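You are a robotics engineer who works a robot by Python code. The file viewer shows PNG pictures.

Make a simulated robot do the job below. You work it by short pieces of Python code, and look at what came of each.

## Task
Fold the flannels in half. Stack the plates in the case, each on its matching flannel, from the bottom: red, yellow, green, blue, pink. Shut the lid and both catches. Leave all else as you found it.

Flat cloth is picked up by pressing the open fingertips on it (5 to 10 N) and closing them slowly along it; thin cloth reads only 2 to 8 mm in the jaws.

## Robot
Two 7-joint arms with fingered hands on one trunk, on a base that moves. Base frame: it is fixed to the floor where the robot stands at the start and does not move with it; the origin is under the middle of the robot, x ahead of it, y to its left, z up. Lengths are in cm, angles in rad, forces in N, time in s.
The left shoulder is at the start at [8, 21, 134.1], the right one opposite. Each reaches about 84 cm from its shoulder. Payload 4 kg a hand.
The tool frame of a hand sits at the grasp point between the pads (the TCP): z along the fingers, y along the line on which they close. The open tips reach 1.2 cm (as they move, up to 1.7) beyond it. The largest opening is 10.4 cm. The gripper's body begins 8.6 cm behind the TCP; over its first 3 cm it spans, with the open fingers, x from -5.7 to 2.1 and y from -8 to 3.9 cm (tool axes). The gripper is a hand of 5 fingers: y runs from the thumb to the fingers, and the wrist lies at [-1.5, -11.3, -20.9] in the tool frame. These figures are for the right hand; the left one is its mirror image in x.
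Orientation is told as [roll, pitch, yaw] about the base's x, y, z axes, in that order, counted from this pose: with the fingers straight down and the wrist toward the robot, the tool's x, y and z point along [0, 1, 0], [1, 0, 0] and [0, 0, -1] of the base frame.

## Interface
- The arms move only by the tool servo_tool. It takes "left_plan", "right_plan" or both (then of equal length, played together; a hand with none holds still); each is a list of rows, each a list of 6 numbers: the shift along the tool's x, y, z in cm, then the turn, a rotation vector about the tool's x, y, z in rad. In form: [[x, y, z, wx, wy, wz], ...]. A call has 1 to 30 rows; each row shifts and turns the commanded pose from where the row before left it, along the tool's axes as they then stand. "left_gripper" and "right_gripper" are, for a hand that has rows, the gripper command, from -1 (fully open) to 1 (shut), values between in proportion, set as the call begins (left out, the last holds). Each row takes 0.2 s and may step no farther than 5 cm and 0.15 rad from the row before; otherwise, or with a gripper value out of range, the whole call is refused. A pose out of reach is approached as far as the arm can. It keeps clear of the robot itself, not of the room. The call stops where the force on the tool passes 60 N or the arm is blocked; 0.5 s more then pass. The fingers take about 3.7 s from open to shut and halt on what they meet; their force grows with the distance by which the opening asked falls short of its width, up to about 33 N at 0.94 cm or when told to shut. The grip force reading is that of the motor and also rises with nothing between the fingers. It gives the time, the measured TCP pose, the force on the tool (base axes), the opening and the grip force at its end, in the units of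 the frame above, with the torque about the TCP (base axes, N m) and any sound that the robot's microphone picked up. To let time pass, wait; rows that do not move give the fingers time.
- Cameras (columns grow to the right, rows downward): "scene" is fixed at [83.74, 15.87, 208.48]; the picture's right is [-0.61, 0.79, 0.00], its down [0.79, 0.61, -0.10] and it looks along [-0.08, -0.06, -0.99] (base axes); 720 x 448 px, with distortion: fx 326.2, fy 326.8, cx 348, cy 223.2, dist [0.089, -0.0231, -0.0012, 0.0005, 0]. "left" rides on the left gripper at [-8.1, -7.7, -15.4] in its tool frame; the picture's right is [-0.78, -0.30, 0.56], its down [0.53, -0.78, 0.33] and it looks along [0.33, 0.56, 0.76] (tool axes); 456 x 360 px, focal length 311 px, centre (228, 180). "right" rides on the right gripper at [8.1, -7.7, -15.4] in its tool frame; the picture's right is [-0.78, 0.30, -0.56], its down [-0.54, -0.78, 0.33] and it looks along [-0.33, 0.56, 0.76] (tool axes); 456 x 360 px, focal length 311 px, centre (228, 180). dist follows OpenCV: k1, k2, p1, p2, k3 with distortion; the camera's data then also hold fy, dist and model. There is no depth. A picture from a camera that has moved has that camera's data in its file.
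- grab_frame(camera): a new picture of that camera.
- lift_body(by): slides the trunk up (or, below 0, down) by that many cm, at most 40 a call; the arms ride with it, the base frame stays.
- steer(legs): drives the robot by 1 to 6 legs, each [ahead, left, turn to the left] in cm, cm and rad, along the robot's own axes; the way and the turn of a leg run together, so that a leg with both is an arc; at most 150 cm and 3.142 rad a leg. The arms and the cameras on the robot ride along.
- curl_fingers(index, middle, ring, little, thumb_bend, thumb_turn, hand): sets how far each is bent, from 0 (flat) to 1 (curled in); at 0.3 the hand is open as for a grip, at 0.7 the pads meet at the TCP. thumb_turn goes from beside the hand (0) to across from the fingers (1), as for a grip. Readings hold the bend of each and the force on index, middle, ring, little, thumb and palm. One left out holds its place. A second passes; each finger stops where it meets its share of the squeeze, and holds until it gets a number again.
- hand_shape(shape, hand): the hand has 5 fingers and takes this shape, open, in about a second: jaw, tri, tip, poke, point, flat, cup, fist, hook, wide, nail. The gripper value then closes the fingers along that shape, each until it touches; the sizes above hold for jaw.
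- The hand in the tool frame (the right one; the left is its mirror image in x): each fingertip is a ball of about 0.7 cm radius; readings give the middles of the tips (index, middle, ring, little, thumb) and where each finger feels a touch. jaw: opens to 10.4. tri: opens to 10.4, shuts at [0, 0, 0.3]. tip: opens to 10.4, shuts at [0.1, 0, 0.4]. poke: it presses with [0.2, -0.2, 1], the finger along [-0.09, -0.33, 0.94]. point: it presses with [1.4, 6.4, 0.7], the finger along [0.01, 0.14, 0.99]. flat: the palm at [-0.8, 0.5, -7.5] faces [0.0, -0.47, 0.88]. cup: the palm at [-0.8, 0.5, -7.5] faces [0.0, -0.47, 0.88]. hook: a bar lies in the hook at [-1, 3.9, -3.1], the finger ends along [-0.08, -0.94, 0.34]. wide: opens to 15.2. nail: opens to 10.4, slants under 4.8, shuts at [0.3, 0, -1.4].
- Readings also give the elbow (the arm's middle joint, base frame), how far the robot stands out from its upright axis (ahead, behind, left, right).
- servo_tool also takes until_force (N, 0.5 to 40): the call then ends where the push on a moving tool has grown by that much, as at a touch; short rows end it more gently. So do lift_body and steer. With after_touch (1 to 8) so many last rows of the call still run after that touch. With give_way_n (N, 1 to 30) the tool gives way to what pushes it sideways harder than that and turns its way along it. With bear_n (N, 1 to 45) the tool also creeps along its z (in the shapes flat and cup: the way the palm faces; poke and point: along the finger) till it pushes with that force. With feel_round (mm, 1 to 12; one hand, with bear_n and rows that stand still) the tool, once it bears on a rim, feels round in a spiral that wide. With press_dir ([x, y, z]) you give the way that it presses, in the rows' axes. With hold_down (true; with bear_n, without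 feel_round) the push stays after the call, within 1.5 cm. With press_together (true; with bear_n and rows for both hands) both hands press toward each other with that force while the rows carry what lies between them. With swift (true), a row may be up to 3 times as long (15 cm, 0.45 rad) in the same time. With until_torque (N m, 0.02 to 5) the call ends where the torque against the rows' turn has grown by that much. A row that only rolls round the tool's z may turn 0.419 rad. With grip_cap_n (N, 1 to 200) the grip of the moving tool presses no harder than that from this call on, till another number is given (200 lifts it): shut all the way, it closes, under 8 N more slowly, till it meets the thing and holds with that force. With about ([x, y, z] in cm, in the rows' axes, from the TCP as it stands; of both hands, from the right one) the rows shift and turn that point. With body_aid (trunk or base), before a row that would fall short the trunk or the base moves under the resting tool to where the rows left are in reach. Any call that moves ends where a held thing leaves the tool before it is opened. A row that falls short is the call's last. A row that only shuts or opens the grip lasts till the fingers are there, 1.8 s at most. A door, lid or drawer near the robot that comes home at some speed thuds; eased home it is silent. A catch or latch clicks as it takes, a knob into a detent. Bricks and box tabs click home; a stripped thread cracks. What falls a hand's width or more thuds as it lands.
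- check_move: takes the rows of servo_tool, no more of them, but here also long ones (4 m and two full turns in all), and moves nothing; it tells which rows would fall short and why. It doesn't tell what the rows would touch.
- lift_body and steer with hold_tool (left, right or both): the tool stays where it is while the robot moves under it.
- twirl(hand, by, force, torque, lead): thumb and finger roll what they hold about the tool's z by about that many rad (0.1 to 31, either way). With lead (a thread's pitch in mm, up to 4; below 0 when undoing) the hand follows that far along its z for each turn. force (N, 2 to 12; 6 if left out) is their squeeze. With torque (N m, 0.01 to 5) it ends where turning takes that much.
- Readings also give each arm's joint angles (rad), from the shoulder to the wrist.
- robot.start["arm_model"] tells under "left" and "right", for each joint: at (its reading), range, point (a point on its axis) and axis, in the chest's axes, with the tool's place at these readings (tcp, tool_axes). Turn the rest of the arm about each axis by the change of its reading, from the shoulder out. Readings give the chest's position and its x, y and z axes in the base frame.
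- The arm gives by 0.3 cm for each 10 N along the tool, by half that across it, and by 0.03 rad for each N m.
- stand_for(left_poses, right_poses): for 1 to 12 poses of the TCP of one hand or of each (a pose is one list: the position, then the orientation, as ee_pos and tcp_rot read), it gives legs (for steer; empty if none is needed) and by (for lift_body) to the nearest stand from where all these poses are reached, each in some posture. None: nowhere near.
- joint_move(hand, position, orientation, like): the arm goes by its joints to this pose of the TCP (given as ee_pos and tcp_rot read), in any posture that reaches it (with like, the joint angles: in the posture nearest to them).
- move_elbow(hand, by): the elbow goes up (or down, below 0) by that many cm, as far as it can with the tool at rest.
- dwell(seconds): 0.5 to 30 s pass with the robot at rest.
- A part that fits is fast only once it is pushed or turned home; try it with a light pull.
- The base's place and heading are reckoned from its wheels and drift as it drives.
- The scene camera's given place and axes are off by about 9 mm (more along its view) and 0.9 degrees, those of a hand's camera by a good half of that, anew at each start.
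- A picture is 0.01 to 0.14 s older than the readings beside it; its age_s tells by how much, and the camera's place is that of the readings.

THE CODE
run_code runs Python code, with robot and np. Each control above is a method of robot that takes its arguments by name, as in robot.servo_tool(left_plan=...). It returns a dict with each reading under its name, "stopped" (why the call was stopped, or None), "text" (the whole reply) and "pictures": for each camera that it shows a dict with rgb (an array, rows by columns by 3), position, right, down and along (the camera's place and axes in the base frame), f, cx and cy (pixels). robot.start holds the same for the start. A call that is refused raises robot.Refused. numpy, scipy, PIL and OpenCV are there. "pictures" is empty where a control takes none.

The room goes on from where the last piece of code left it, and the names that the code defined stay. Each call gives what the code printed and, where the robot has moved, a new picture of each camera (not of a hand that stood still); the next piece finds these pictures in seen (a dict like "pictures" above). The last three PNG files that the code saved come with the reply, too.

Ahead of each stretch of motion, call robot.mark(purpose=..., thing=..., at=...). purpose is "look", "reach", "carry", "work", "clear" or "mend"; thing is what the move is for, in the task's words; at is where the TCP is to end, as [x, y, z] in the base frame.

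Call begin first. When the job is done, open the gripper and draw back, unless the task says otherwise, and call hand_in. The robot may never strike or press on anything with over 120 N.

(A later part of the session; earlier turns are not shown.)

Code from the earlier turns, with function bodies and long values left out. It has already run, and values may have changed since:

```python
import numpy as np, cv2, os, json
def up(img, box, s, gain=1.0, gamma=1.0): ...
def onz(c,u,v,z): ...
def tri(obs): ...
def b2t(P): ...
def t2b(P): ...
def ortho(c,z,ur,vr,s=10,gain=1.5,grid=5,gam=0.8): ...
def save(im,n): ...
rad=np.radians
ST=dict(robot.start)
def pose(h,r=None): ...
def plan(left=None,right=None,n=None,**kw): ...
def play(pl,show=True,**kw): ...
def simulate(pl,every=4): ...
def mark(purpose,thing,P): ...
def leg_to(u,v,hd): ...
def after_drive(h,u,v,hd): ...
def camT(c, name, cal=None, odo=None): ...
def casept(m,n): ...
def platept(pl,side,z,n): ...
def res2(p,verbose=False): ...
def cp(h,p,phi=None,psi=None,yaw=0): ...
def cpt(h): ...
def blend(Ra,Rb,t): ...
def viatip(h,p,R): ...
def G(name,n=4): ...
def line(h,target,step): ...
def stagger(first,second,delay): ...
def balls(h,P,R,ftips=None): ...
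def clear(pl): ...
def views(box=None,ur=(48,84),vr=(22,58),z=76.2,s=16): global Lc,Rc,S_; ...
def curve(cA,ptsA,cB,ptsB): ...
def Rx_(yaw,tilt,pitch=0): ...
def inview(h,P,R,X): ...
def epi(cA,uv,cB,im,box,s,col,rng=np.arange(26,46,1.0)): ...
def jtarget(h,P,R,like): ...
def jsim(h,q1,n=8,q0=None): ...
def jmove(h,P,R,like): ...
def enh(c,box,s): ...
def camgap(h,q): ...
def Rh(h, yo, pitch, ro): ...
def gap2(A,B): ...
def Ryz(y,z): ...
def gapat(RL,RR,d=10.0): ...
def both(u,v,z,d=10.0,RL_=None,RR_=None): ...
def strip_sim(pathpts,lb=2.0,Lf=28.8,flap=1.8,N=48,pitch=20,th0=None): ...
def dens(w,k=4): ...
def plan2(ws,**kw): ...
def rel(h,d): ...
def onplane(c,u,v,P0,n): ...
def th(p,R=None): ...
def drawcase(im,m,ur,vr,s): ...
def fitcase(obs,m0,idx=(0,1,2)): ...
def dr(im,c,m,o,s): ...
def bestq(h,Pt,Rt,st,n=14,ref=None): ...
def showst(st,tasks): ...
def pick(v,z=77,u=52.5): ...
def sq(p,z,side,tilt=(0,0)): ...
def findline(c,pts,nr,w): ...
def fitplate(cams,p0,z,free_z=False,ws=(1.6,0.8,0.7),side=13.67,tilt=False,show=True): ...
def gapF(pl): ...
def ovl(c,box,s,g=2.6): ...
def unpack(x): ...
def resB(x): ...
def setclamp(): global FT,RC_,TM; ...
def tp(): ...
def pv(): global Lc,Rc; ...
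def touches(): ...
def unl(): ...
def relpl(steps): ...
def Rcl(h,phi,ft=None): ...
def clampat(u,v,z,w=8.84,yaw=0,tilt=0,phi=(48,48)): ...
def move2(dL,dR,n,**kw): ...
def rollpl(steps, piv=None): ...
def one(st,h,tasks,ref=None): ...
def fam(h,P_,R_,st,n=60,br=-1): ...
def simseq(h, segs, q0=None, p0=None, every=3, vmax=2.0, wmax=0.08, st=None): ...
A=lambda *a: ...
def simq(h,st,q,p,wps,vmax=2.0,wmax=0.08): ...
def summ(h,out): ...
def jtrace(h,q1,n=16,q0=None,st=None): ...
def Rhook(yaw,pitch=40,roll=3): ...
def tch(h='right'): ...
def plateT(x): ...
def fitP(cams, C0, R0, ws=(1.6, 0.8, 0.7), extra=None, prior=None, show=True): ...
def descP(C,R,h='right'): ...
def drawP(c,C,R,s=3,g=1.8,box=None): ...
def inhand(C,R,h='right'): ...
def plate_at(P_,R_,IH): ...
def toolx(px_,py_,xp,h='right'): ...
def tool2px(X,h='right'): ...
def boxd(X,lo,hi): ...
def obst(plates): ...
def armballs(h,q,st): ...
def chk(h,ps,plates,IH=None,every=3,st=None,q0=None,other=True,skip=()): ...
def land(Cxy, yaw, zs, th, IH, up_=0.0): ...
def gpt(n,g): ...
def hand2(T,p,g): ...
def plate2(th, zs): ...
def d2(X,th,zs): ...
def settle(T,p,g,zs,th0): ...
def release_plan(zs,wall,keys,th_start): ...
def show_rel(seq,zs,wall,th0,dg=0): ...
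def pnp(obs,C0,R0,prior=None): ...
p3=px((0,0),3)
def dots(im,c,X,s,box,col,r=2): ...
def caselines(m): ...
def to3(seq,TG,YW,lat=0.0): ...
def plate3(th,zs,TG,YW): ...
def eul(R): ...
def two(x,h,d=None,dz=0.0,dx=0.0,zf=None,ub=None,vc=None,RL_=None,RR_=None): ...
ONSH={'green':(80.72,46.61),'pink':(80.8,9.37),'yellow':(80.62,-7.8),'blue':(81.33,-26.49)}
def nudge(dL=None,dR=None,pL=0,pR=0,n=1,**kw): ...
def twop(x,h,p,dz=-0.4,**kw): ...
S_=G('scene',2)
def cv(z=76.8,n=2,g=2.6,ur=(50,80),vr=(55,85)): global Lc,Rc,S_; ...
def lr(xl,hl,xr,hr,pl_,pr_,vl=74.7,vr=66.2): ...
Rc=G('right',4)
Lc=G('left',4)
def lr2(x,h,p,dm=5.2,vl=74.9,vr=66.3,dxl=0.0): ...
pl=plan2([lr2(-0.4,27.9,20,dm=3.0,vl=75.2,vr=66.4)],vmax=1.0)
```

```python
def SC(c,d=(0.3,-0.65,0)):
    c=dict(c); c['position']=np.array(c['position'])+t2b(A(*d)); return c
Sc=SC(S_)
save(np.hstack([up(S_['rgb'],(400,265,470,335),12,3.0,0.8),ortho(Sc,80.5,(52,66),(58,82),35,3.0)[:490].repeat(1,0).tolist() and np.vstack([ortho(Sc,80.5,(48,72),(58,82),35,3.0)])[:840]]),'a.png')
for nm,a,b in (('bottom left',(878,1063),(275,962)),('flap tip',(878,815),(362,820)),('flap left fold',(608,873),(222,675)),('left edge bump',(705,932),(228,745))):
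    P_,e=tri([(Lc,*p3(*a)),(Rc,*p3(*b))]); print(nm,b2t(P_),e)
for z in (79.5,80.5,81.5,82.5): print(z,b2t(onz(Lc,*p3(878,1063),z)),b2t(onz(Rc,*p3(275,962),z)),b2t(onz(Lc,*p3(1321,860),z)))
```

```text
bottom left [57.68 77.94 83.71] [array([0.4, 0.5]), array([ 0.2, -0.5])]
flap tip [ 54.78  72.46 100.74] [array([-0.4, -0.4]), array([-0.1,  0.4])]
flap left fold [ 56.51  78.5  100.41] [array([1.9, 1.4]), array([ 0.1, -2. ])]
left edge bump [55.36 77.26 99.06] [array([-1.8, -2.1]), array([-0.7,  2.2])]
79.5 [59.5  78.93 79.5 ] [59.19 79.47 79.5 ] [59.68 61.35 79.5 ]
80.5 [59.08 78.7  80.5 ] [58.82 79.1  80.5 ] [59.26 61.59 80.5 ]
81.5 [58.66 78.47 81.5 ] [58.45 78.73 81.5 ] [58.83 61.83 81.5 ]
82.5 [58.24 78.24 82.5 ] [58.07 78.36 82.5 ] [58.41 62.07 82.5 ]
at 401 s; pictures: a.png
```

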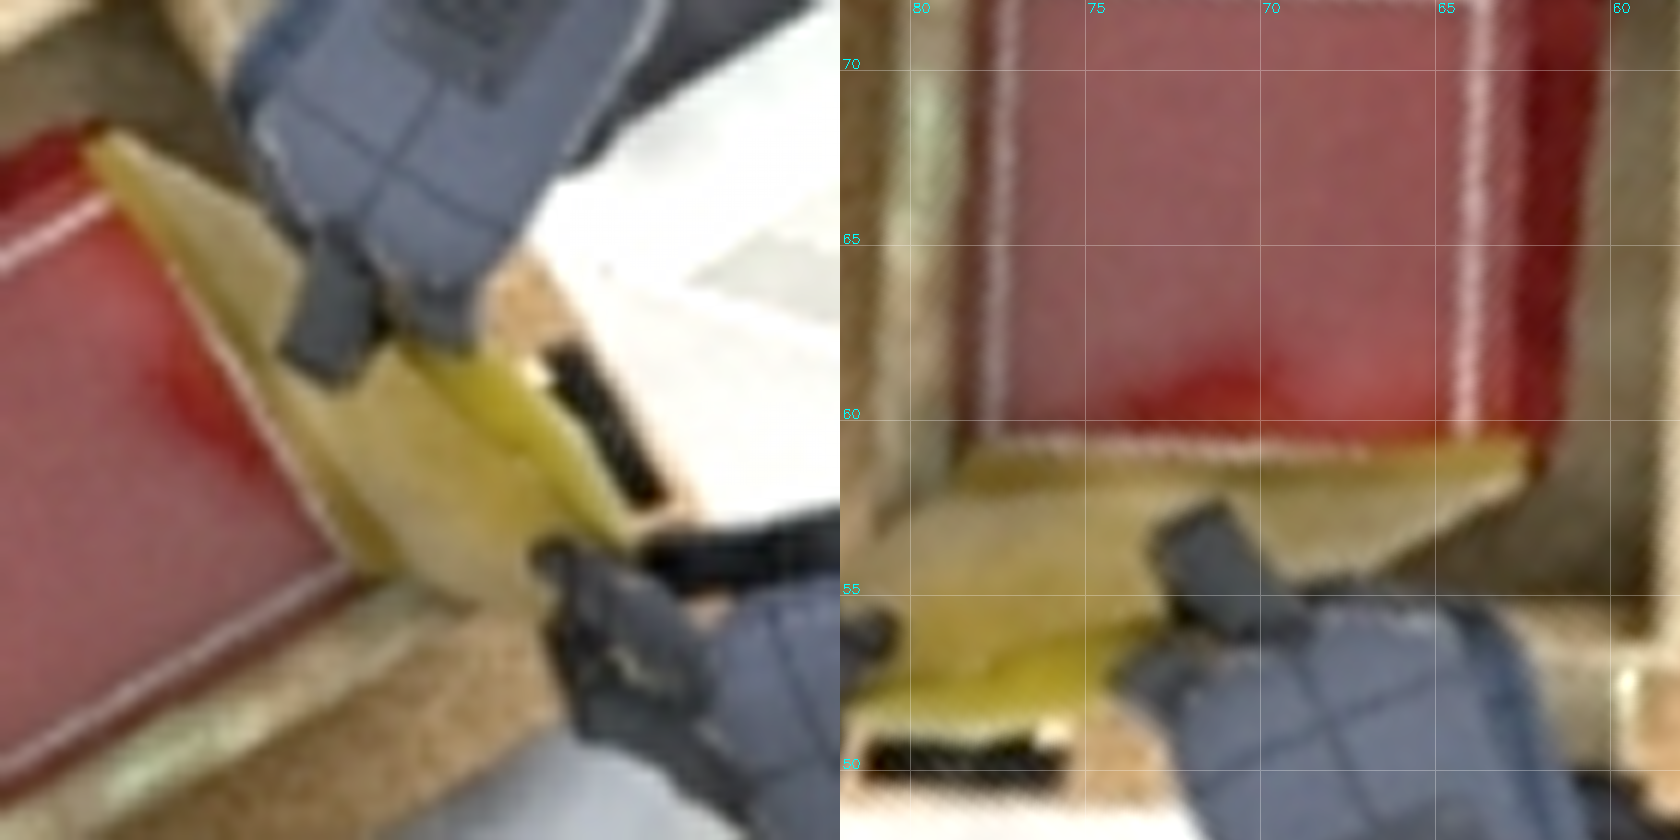

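```python
Rc=G('right',2);Lc=G('left',2);S_=G('scene',2); Sc=SC(S_)
save(np.hstack([ortho(c,80.5,(52,66),(58,82),25,3.0) for c in (Lc,Sc,Rc)]),'a.png')
save(up(Lc['rgb'],(250,240,456,360),6,2.8,0.75),'b.png'); save(up(Rc['rgb'],(40,260,280,360),6,2.8,0.75),'c.png')
```

```text
at 401 s; pictures: a.png, b.png, c.png
```

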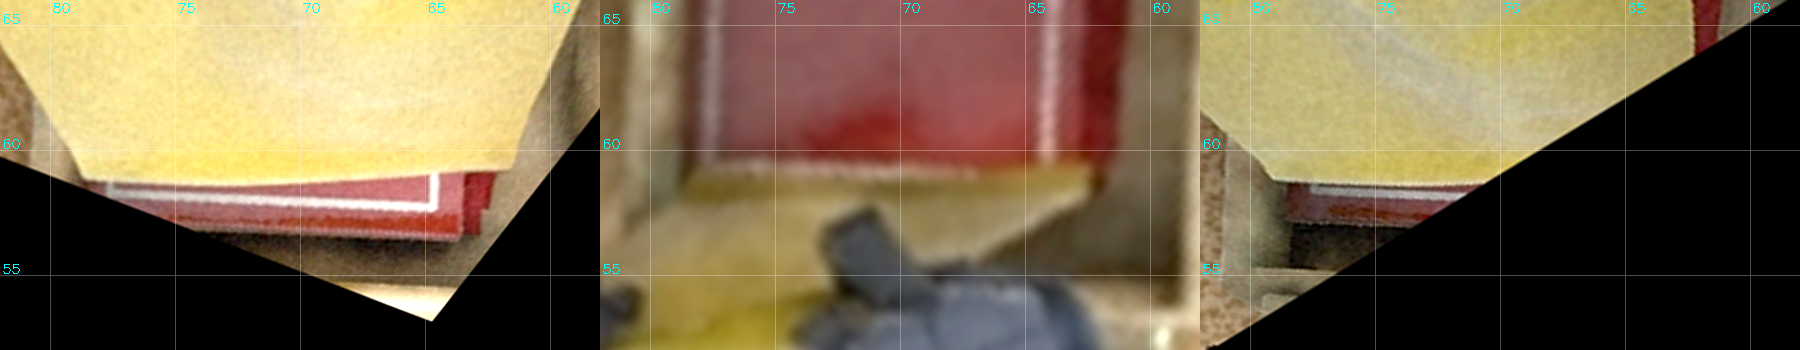

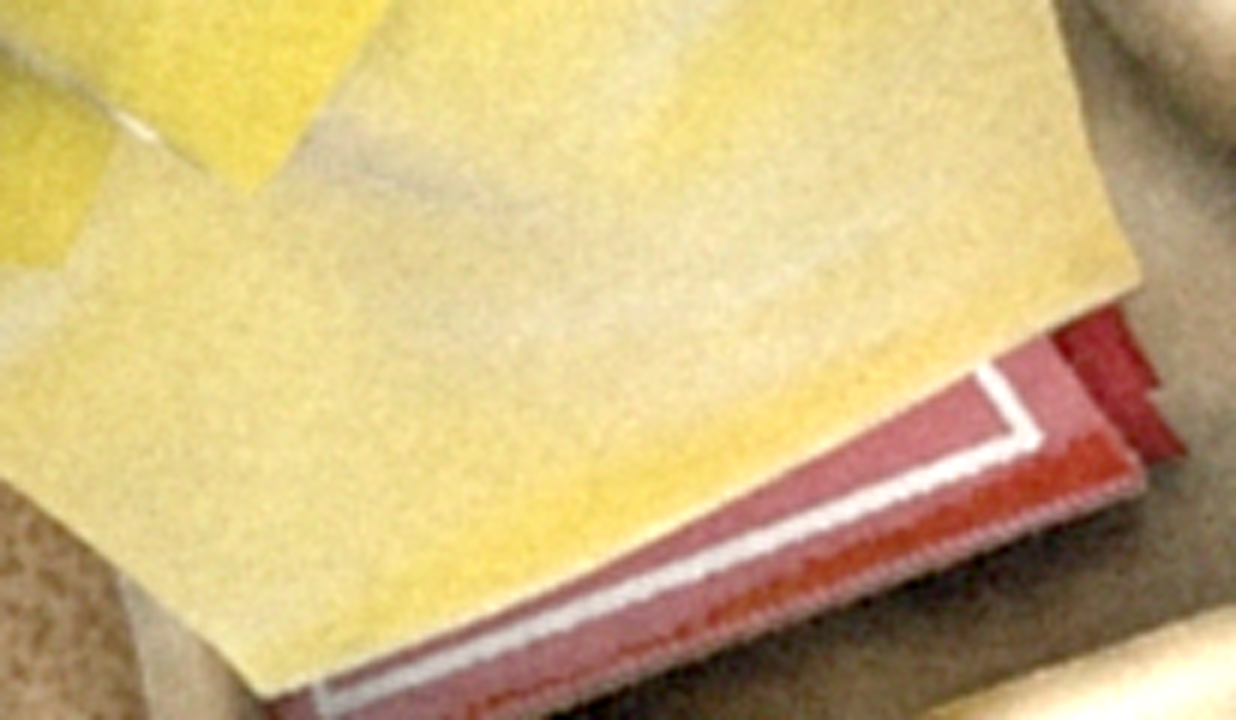

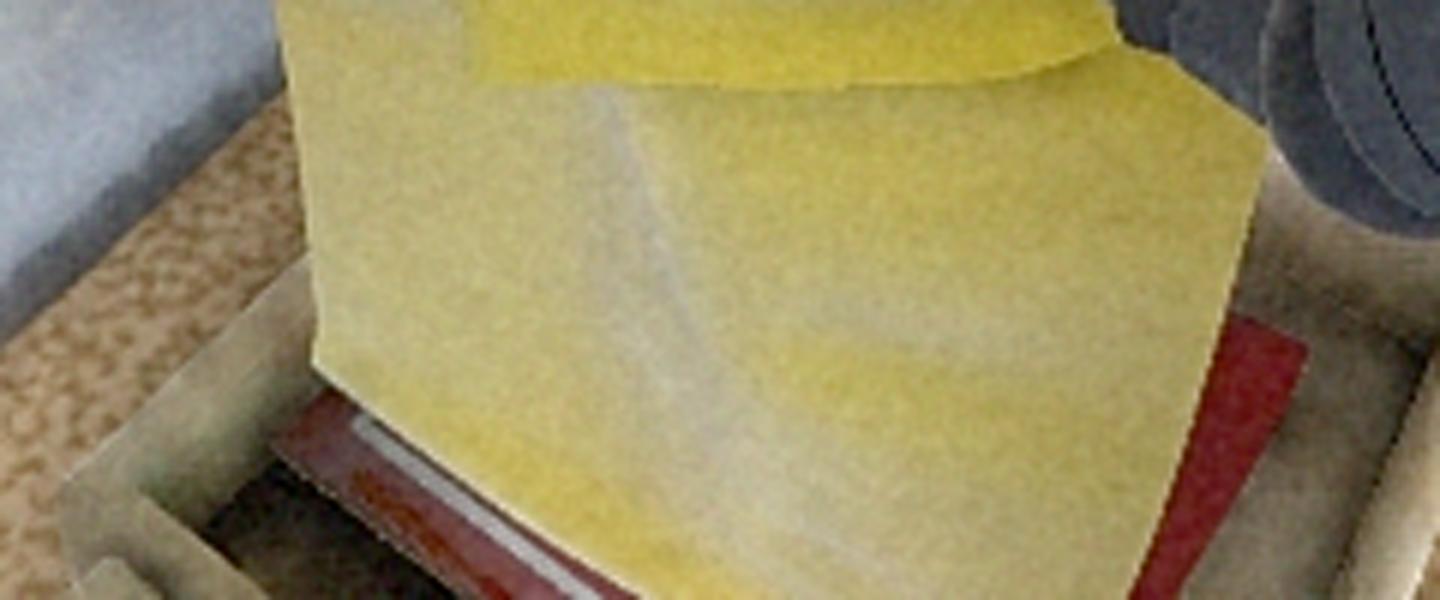

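```python
def lr3(x,h,p): return lr2(x,h,p,dm=3.0,vl=75.3,vr=66.5)
pl=plan2([lr3(-2.6,27.3,20),lr3(-2.9,25.4,20),lr3(-0.5,25.2,20),lr3(3,24.2,20),lr3(7.5,20.3,20),lr3(12,16,21),lr3(15.4,12.6,24)],vmax=1.5); print(len(pl['left']),clear(pl).min())
chk('left',pl['left'],ONSH,None,every=30,other=False); chk('right',pl['right'],ONSH,None,every=30,other=False)
mark('work','yellow flannel',A(64,70.9,80.5))
r=play(pl)
def cv(z=76.8,n=2,g=2.6,ur=(52,80),vr=(55,85)):
    global Lc,Rc,S_,Sc
    Rc=G('right',n);Lc=G('left',n);S_=G('scene',n); Sc=SC(S_)
    save(np.hstack([ortho(c,z,ur,vr,20,g) for c in (Lc,Sc,Rc)]),'a.png')
    save(np.hstack([up(Lc['rgb'],(0,0,456,360),2,g,0.75),up(Rc['rgb'],(0,0,456,360),2,g,0.75)]),'b.png')
cv(78.9)
```

```text
21 3.4
 0 [ 56.8  75.3 103.6] q [ 1.   0.3 -0.4  2.   0.9 -1.6 -0.4] dq0.01  hand 2.4 side#2 
20 [73.  75.3 88.3] q [ 0.7  0.4 -0.5  1.3  0.9 -0.9 -0.7] dq0.02  hand 2.2 lidlo#8 
 0 [ 56.7  66.4 106.5] q [-0.3  0.8 -1.   1.7 -0.1 -1.4  1.4] dq0.01  hand 13.8 green#6 
20 [73.  66.5 91.3] q [-0.2  0.8 -1.   1.  -0.3 -0.7  1.5] dq0.02  hand 1.2 lidmid#6 
t 405.1 stopped None stand [ 16.81  39.08   8.35 125.18]
  | left joints allow a turn about the tool's z of: [2.269, -3.491]
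  | right joints allow a turn about the tool's z of: [1.745, -1.92]
  | stops so far: 2, the hardest at 64 N
  left tcp [73.02 75.19 88.17] F [ 1.56 -3.48  1.  ] gap 0.0 ff [0.1, 0.0, 0.0, 0.0, 0.0, 0.1] el [27.41 69.12 96.9 ] q [ 0.74  0.4  -0.46  1.32  0.95 -0.87 -0.69]
  right tcp [72.97 66.55 91.16] F [0.46 0.8  0.4 ] gap 0.0 ff [0.0, 0.1, 0.0, 0.1, 0.0, 0.0] el [ 46.76  24.35 102.4 ] q [-0.2   0.75 -0.99  1.07 -0.29 -0.67  1.48]
at 405 s; pictures: scene, right, left, a.png, b.png
```

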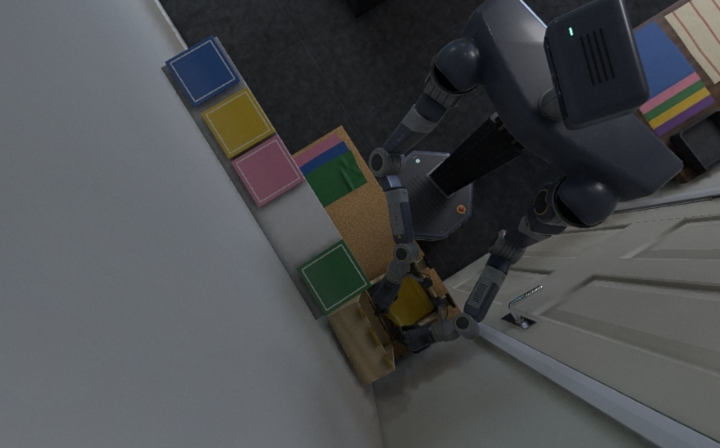

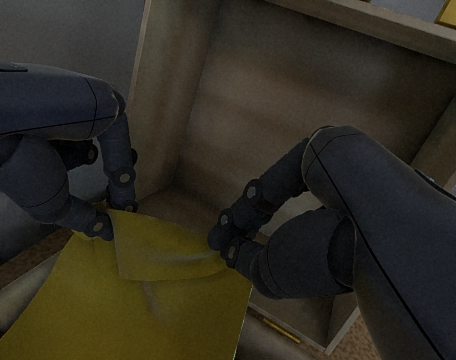

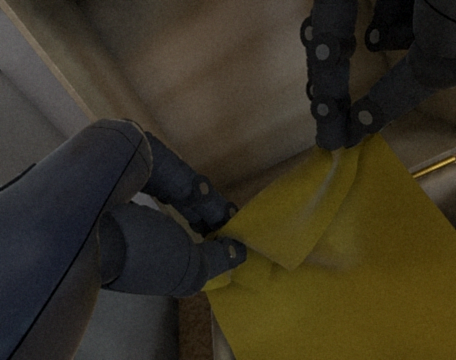

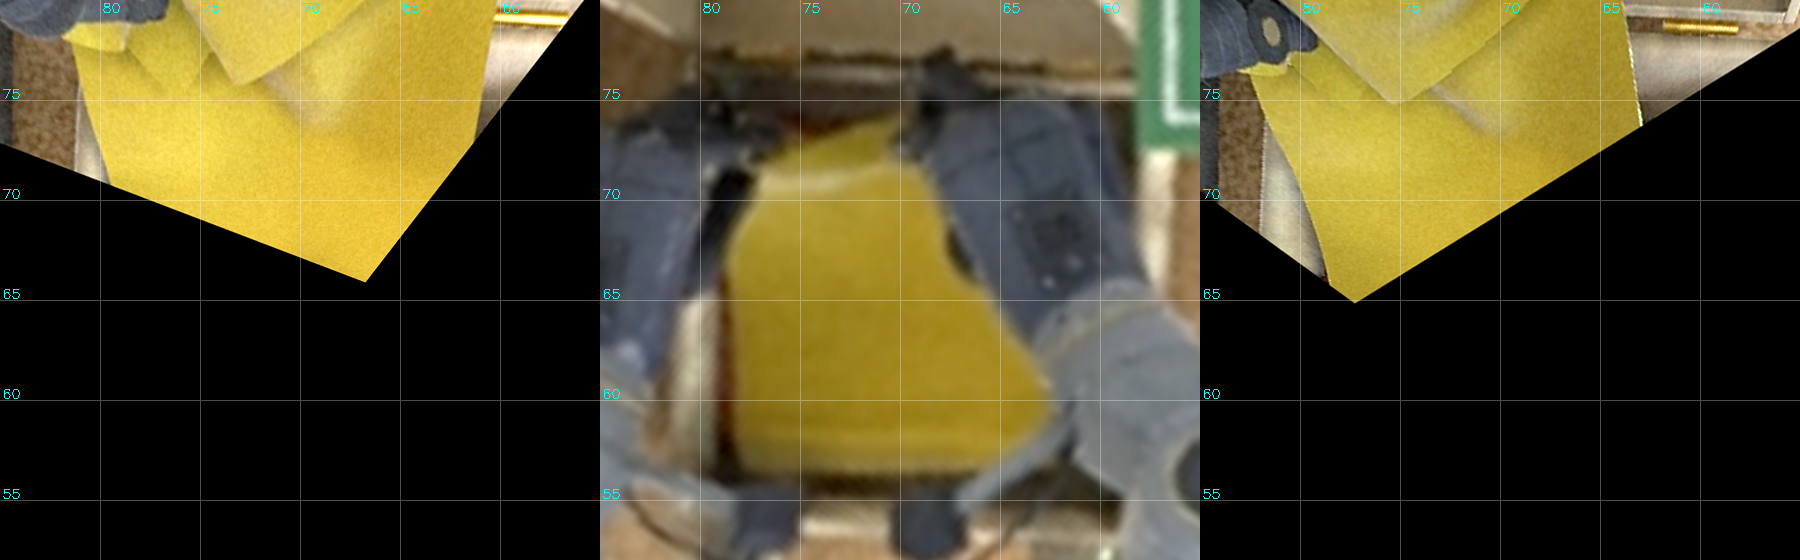

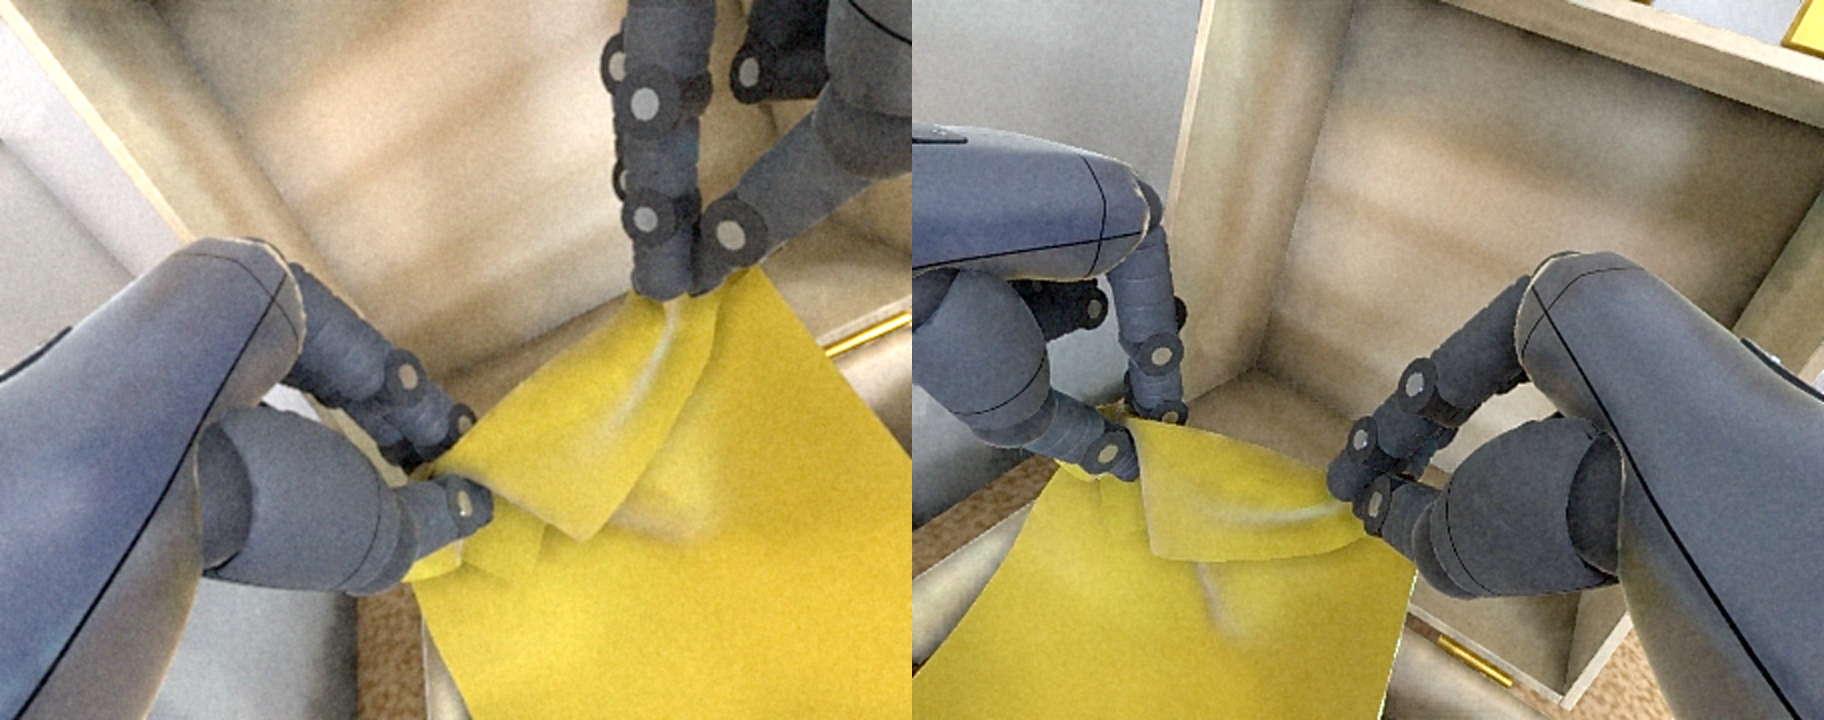

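```python
import inspect
print(pose('left'), pose('right'))
```

```text
(array([73.02, 75.19, 88.17]), array([[ 0.11,  0.91,  0.39],
       [ 0.98, -0.03, -0.21],
       [-0.18,  0.41, -0.9 ]])) (array([72.97, 66.55, 91.16]), array([[-0.36,  0.89,  0.26],
       [ 0.84,  0.19,  0.51],
       [ 0.4 ,  0.41, -0.82]]))
at 405 s; pictures: none, as the robot has not moved
```

```python
cv(78.9,2)
save(up(S_['rgb'],(0,0,720,448),2,1.6,0.8),'c.png')
```

```text
at 405 s; pictures: a.png, b.png, c.png
```

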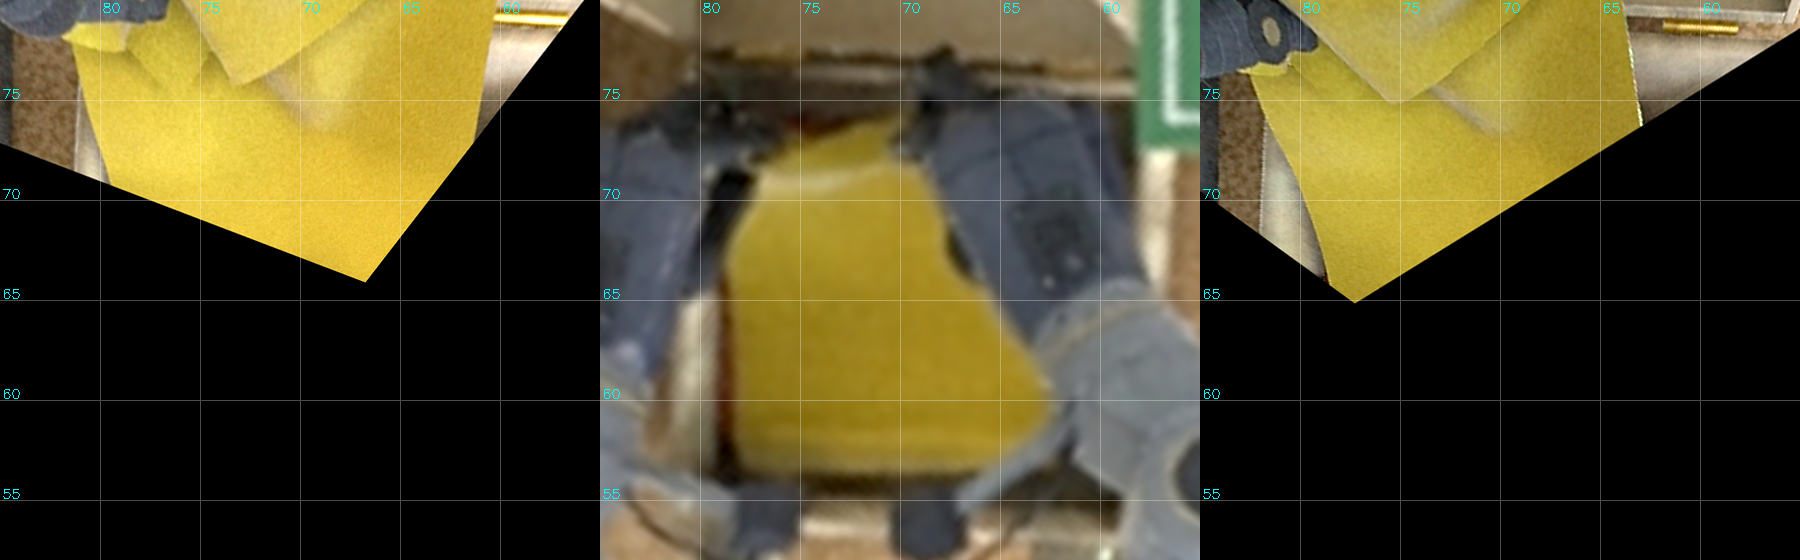

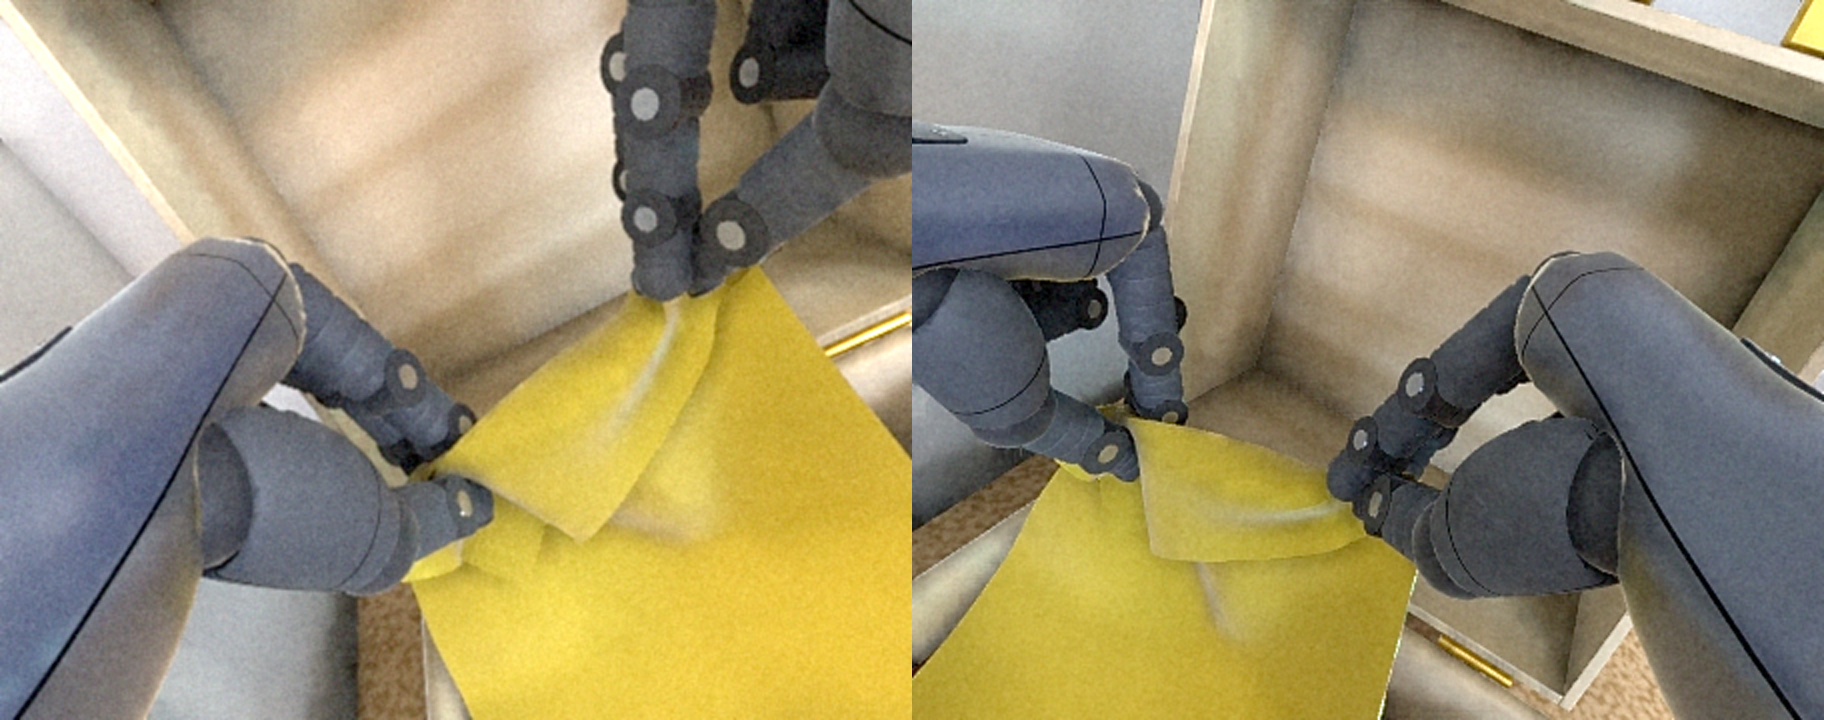

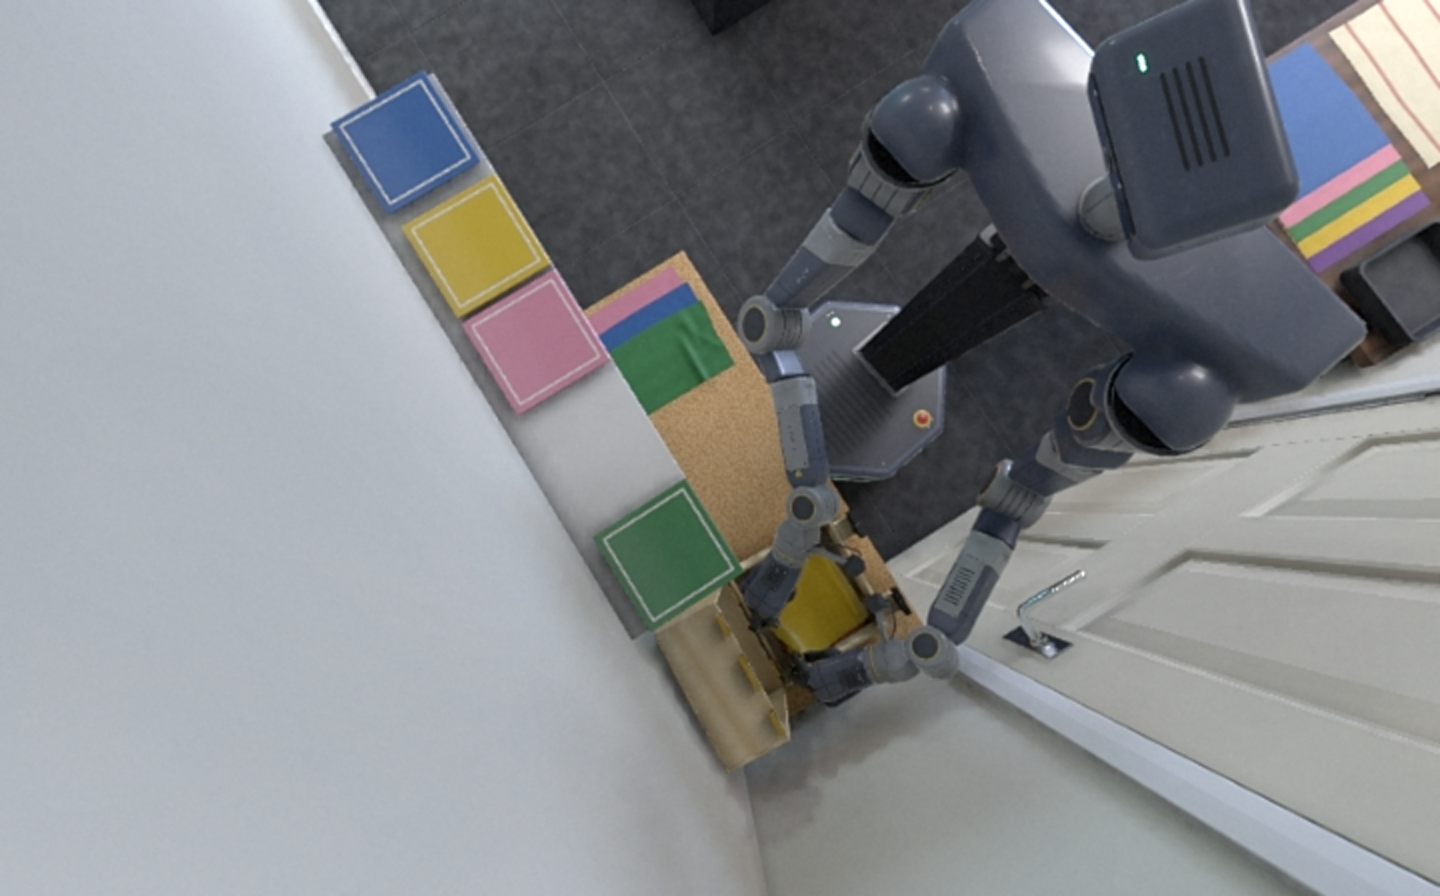

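```python
def arc(phi,p,xh=14.1,rr=11.1,rl=8.1,h0=0.4):
    s,c=np.sin(rad(phi)),np.cos(rad(phi))
    return lr(xh-rl*s,h0+rl*c,xh-rr*s,h0+rr*c,p,p,75.3,66.5)
W1=[lr3(16.2,11.3,23),arc(5,19),arc(25,14),arc(45,9),arc(60,4)]
pl=plan(left=[w[0] for w in W1],right=[w[1] for w in W1],vmax=1.2)
print(len(pl['left']),clear(pl))
print(ONSH)
for h in pl: 
    print(h); chk(h,pl[h],ONSH,other=False)
print([np.round(np.linalg.norm(a[0]-b[0]),1) for a,b in zip(pl['left'],pl['right'])])
```

```text
15 [3.6 3.5 3.6 3.5 3.5 3.4 3.2 3.1 3.  2.8 2.7 2.6 2.4 2.3 2.3]
{'green': (80.72, 46.61), 'pink': (80.8, 9.37), 'yellow': (80.62, -7.8), 'blue': (81.33, -26.49)}
left
 0 [73.2 75.2 87.9] q [ 0.7  0.4 -0.5  1.3  0.9 -0.8 -0.7] dq0.04  hand 2.0 lidlo#8 
 3 [72.5 75.3 87.1] q [ 0.7  0.4 -0.5  1.3  0.9 -0.9 -0.6] dq0.03  hand 2.3 side#2 
 6 [69.7 75.3 86.9] q [ 0.8  0.4 -0.5  1.4  0.8 -1.  -0.6] dq0.04  hand 2.4 side#2 
 9 [67.2 75.3 85.8] q [ 0.8  0.4 -0.5  1.4  0.8 -1.1 -0.5] dq0.03  hand 2.4 side#2 
12 [65.2 75.3 83.9] q [ 0.8  0.3 -0.5  1.4  0.7 -1.1 -0.5] dq0.02  hand 2.5 side#2 
14 [64.7 75.3 83.1] q [ 0.8  0.3 -0.5  1.4  0.7 -1.2 -0.5] dq0.01  hand 2.5 side#2 
right
 0 [73.2 66.5 90.9] q [-0.2  0.8 -1.   1.  -0.3 -0.6  1.5] dq0.04  hand 1.0 lidmid#6 
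 1 [73.7 66.5 90.1] q [-0.2  0.8 -1.   1.  -0.3 -0.6  1.5] dq0.04  hand 0.4 lidlo#8 
 3 [71.7 66.5 90.1] q [-0.2  0.8 -1.   1.1 -0.2 -0.7  1.4] dq0.04  hand 2.2 lidmid#6 
 6 [68.3 66.5 89.6] q [-0.2  0.7 -1.   1.1 -0.1 -0.8  1.4] dq0.03  hand 5.2 lidmid#6 
 9 [65.2 66.5 88.1] q [-0.2  0.7 -1.   1.2 -0.1 -0.9  1.4] dq0.02  hand 7.4 lidlo#6 
12 [62.8 66.5 85.7] q [-0.2  0.7 -1.   1.2 -0.  -0.9  1.4] dq0.03  hand 7.1 cR#6 
14 [62.1 66.5 84.6] q [-0.2  0.7 -1.   1.2 -0.  -0.9  1.4] dq0.01  hand 6.1 cR#6 
[np.float64(9.2), np.float64(9.2), np.float64(9.3), np.float64(9.3), np.float64(9.3), np.float64(9.3), np.float64(9.3), np.float64(9.3), np.float64(9.3), np.float64(9.3), np.float64(9.3), np.float64(9.3), np.float64(9.3), np.float64(9.3), np.float64(9.3)]
at 405 s; pictures: none, as the robot has not moved
```

```python
mark('work','yellow flannel',W1[-1][1][0])
r=play(pl,until_force=None) if False else play(pl)
cv(79.2,2)
```

```text
t 408.7 stopped None stand [ 16.81  39.08   8.35 125.14]
  | left joints allow a turn about the tool's z of: [1.92, -3.316]
  | right joints allow a turn about the tool's z of: [1.571, -0.873]
  | stops so far: 2, the hardest at 64 N
  left tcp [64.67 75.3  83.08] F [ 2.67 -3.61  0.6 ] gap 0.0 ff [0.0, 0.0, 0.1, 0.0, 0.1, 0.0] el [25.55 67.79 96.2 ] q [ 0.81  0.33 -0.48  1.43  0.67 -1.17 -0.53]
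  right tcp [62.08 66.49 84.63] F [-0.33  2.11  1.6 ] gap 0.0 ff [0.0, 0.1, 0.0, 0.1, 0.1, 0.0] el [ 44.42  24.34 100.6 ] q [-0.25  0.65 -1.01  1.18 -0.02 -0.9   1.42]
at 409 s; pictures: scene, right, left, a.png, b.png
```

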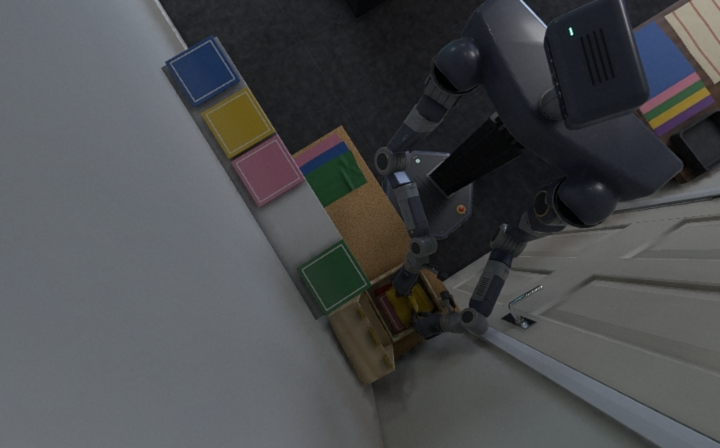

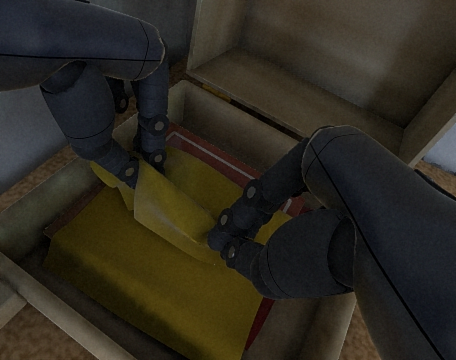

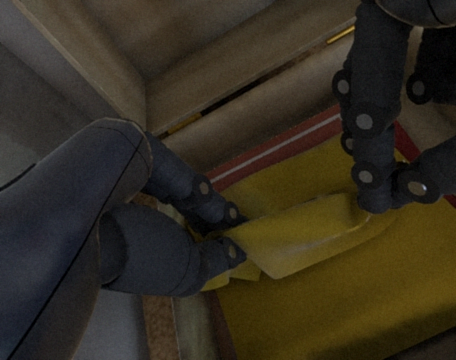

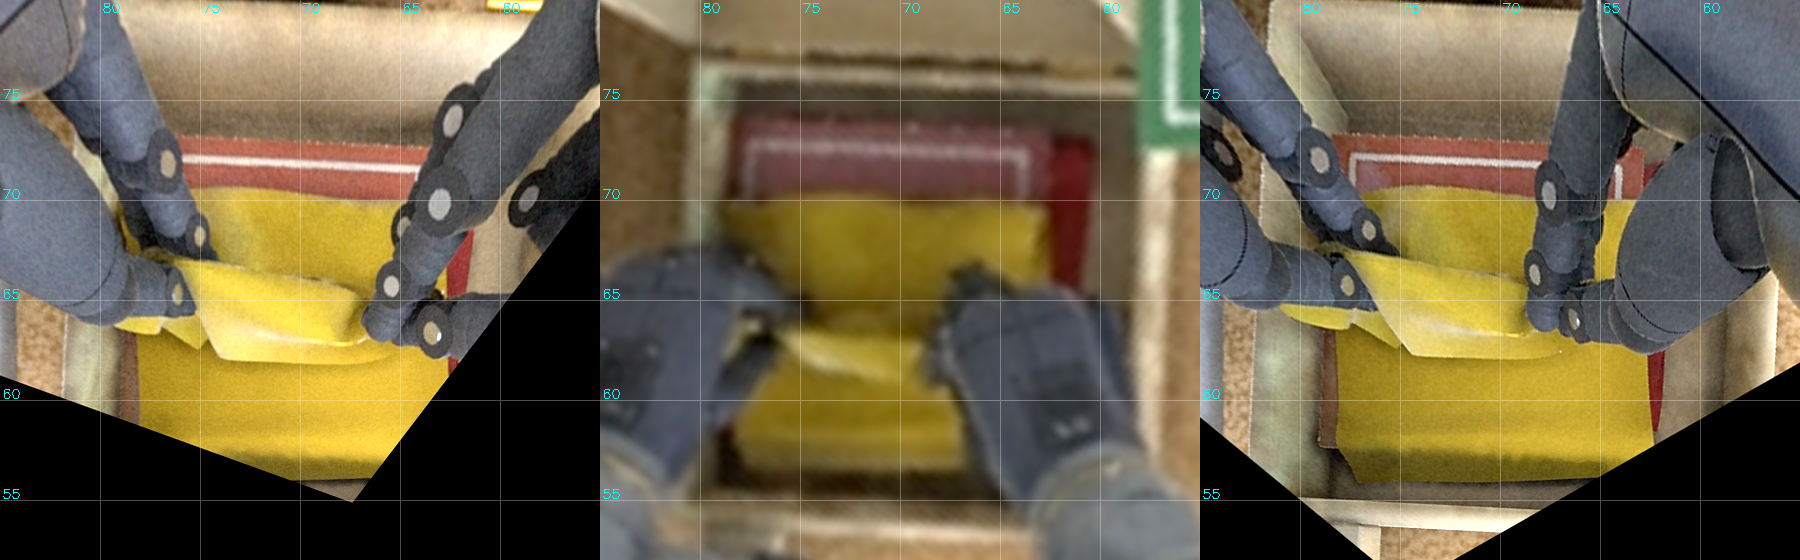

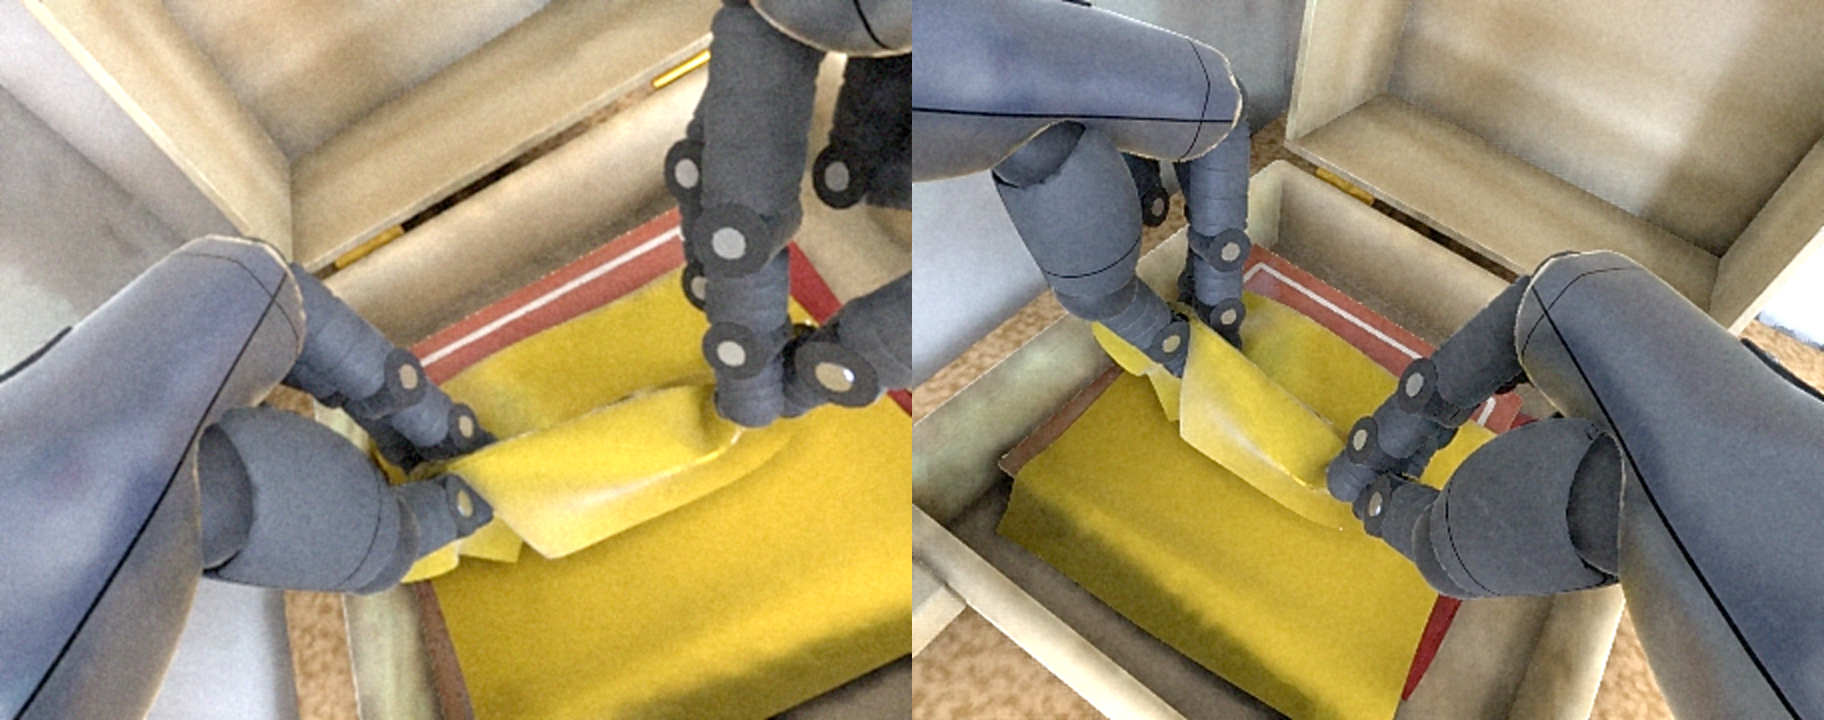

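```python
W2=[lr(5.7,3.8,2.8,4.6,-2,-2,75.4,66.6),lr(5.3,2.7,2.3,3.0,-6,-5,75.4,66.6)]
pl=plan(left=[w[0] for w in W2],right=[w[1] for w in W2],vmax=0.9,wmax=0.05)
print(len(pl['left']),clear(pl))
for h in pl: 
    print(h); chk(h,pl[h],ONSH,other=False)
print([np.round(np.linalg.norm(a[0]-b[0]),1) for a,b in zip(pl['left'],pl['right'])])
if clear(pl).min()>1.2:
    mark('work','yellow flannel',W2[-1][1][0])
    r=play(pl); cv(79.4,2)
```

```text
7 [2.2 2.1 1.9 1.7 1.6 1.6 1.6]
left
 0 [64.5 75.3 83.1] q [ 0.8  0.3 -0.5  1.4  0.7 -1.2 -0.5] dq0.02  hand 2.5 side#2 
 3 [63.3 75.4 82.5] q [ 0.8  0.4 -0.5  1.4  0.6 -1.2 -0.4] dq0.02  hand 2.5 side#2 
 6 [62.9 75.4 81.4] q [ 0.8  0.4 -0.5  1.3  0.6 -1.3 -0.4] dq0.01  hand 2.5 side#2 
right
 0 [61.8 66.5 84.5] q [-0.2  0.7 -1.   1.2  0.  -0.9  1.4] dq0.02  hand 6.0 cR#6 
 3 [60.3 66.6 83.2] q [-0.3  0.7 -1.   1.1  0.1 -0.9  1.4] dq0.04  hand 4.6 cF#7 
 6 [59.9 66.6 81.6] q [-0.3  0.7 -1.   1.1  0.2 -0.9  1.4] dq0.01  hand 3.4 cR#6 
[np.float64(9.3), np.float64(9.3), np.float64(9.3), np.float64(9.3), np.float64(9.3), np.float64(9.3), np.float64(9.3)]
t 410.4 stopped None stand [ 16.81  39.08   8.35 125.14]
  | left joints allow a turn about the tool's z of: [1.571, -2.793]
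  | right joints allow a turn about the tool's z of: [1.396, -0.698]
  | stops so far: 2, the hardest at 64 N
  left tcp [62.91 75.4  81.42] F [ 1.11 -4.28 -0.3 ] gap 0.0 ff [0.0, 0.2, 0.0, 0.1, 0.1, 0.0] el [26.87 69.13 96.7 ] q [ 0.78  0.39 -0.51  1.38  0.57 -1.3  -0.41]
  right tcp [59.93 66.61 81.64] F [0.29 2.76 1.3 ] gap 0.0 ff [0.0, 0.0, 0.1, 0.0, 0.0, 0.1] el [ 44.33  25.16 100.7 ] q [-0.29  0.66 -0.98  1.1   0.14 -0.91  1.38]
at 410 s; pictures: scene, right, left, a.png, b.png
```

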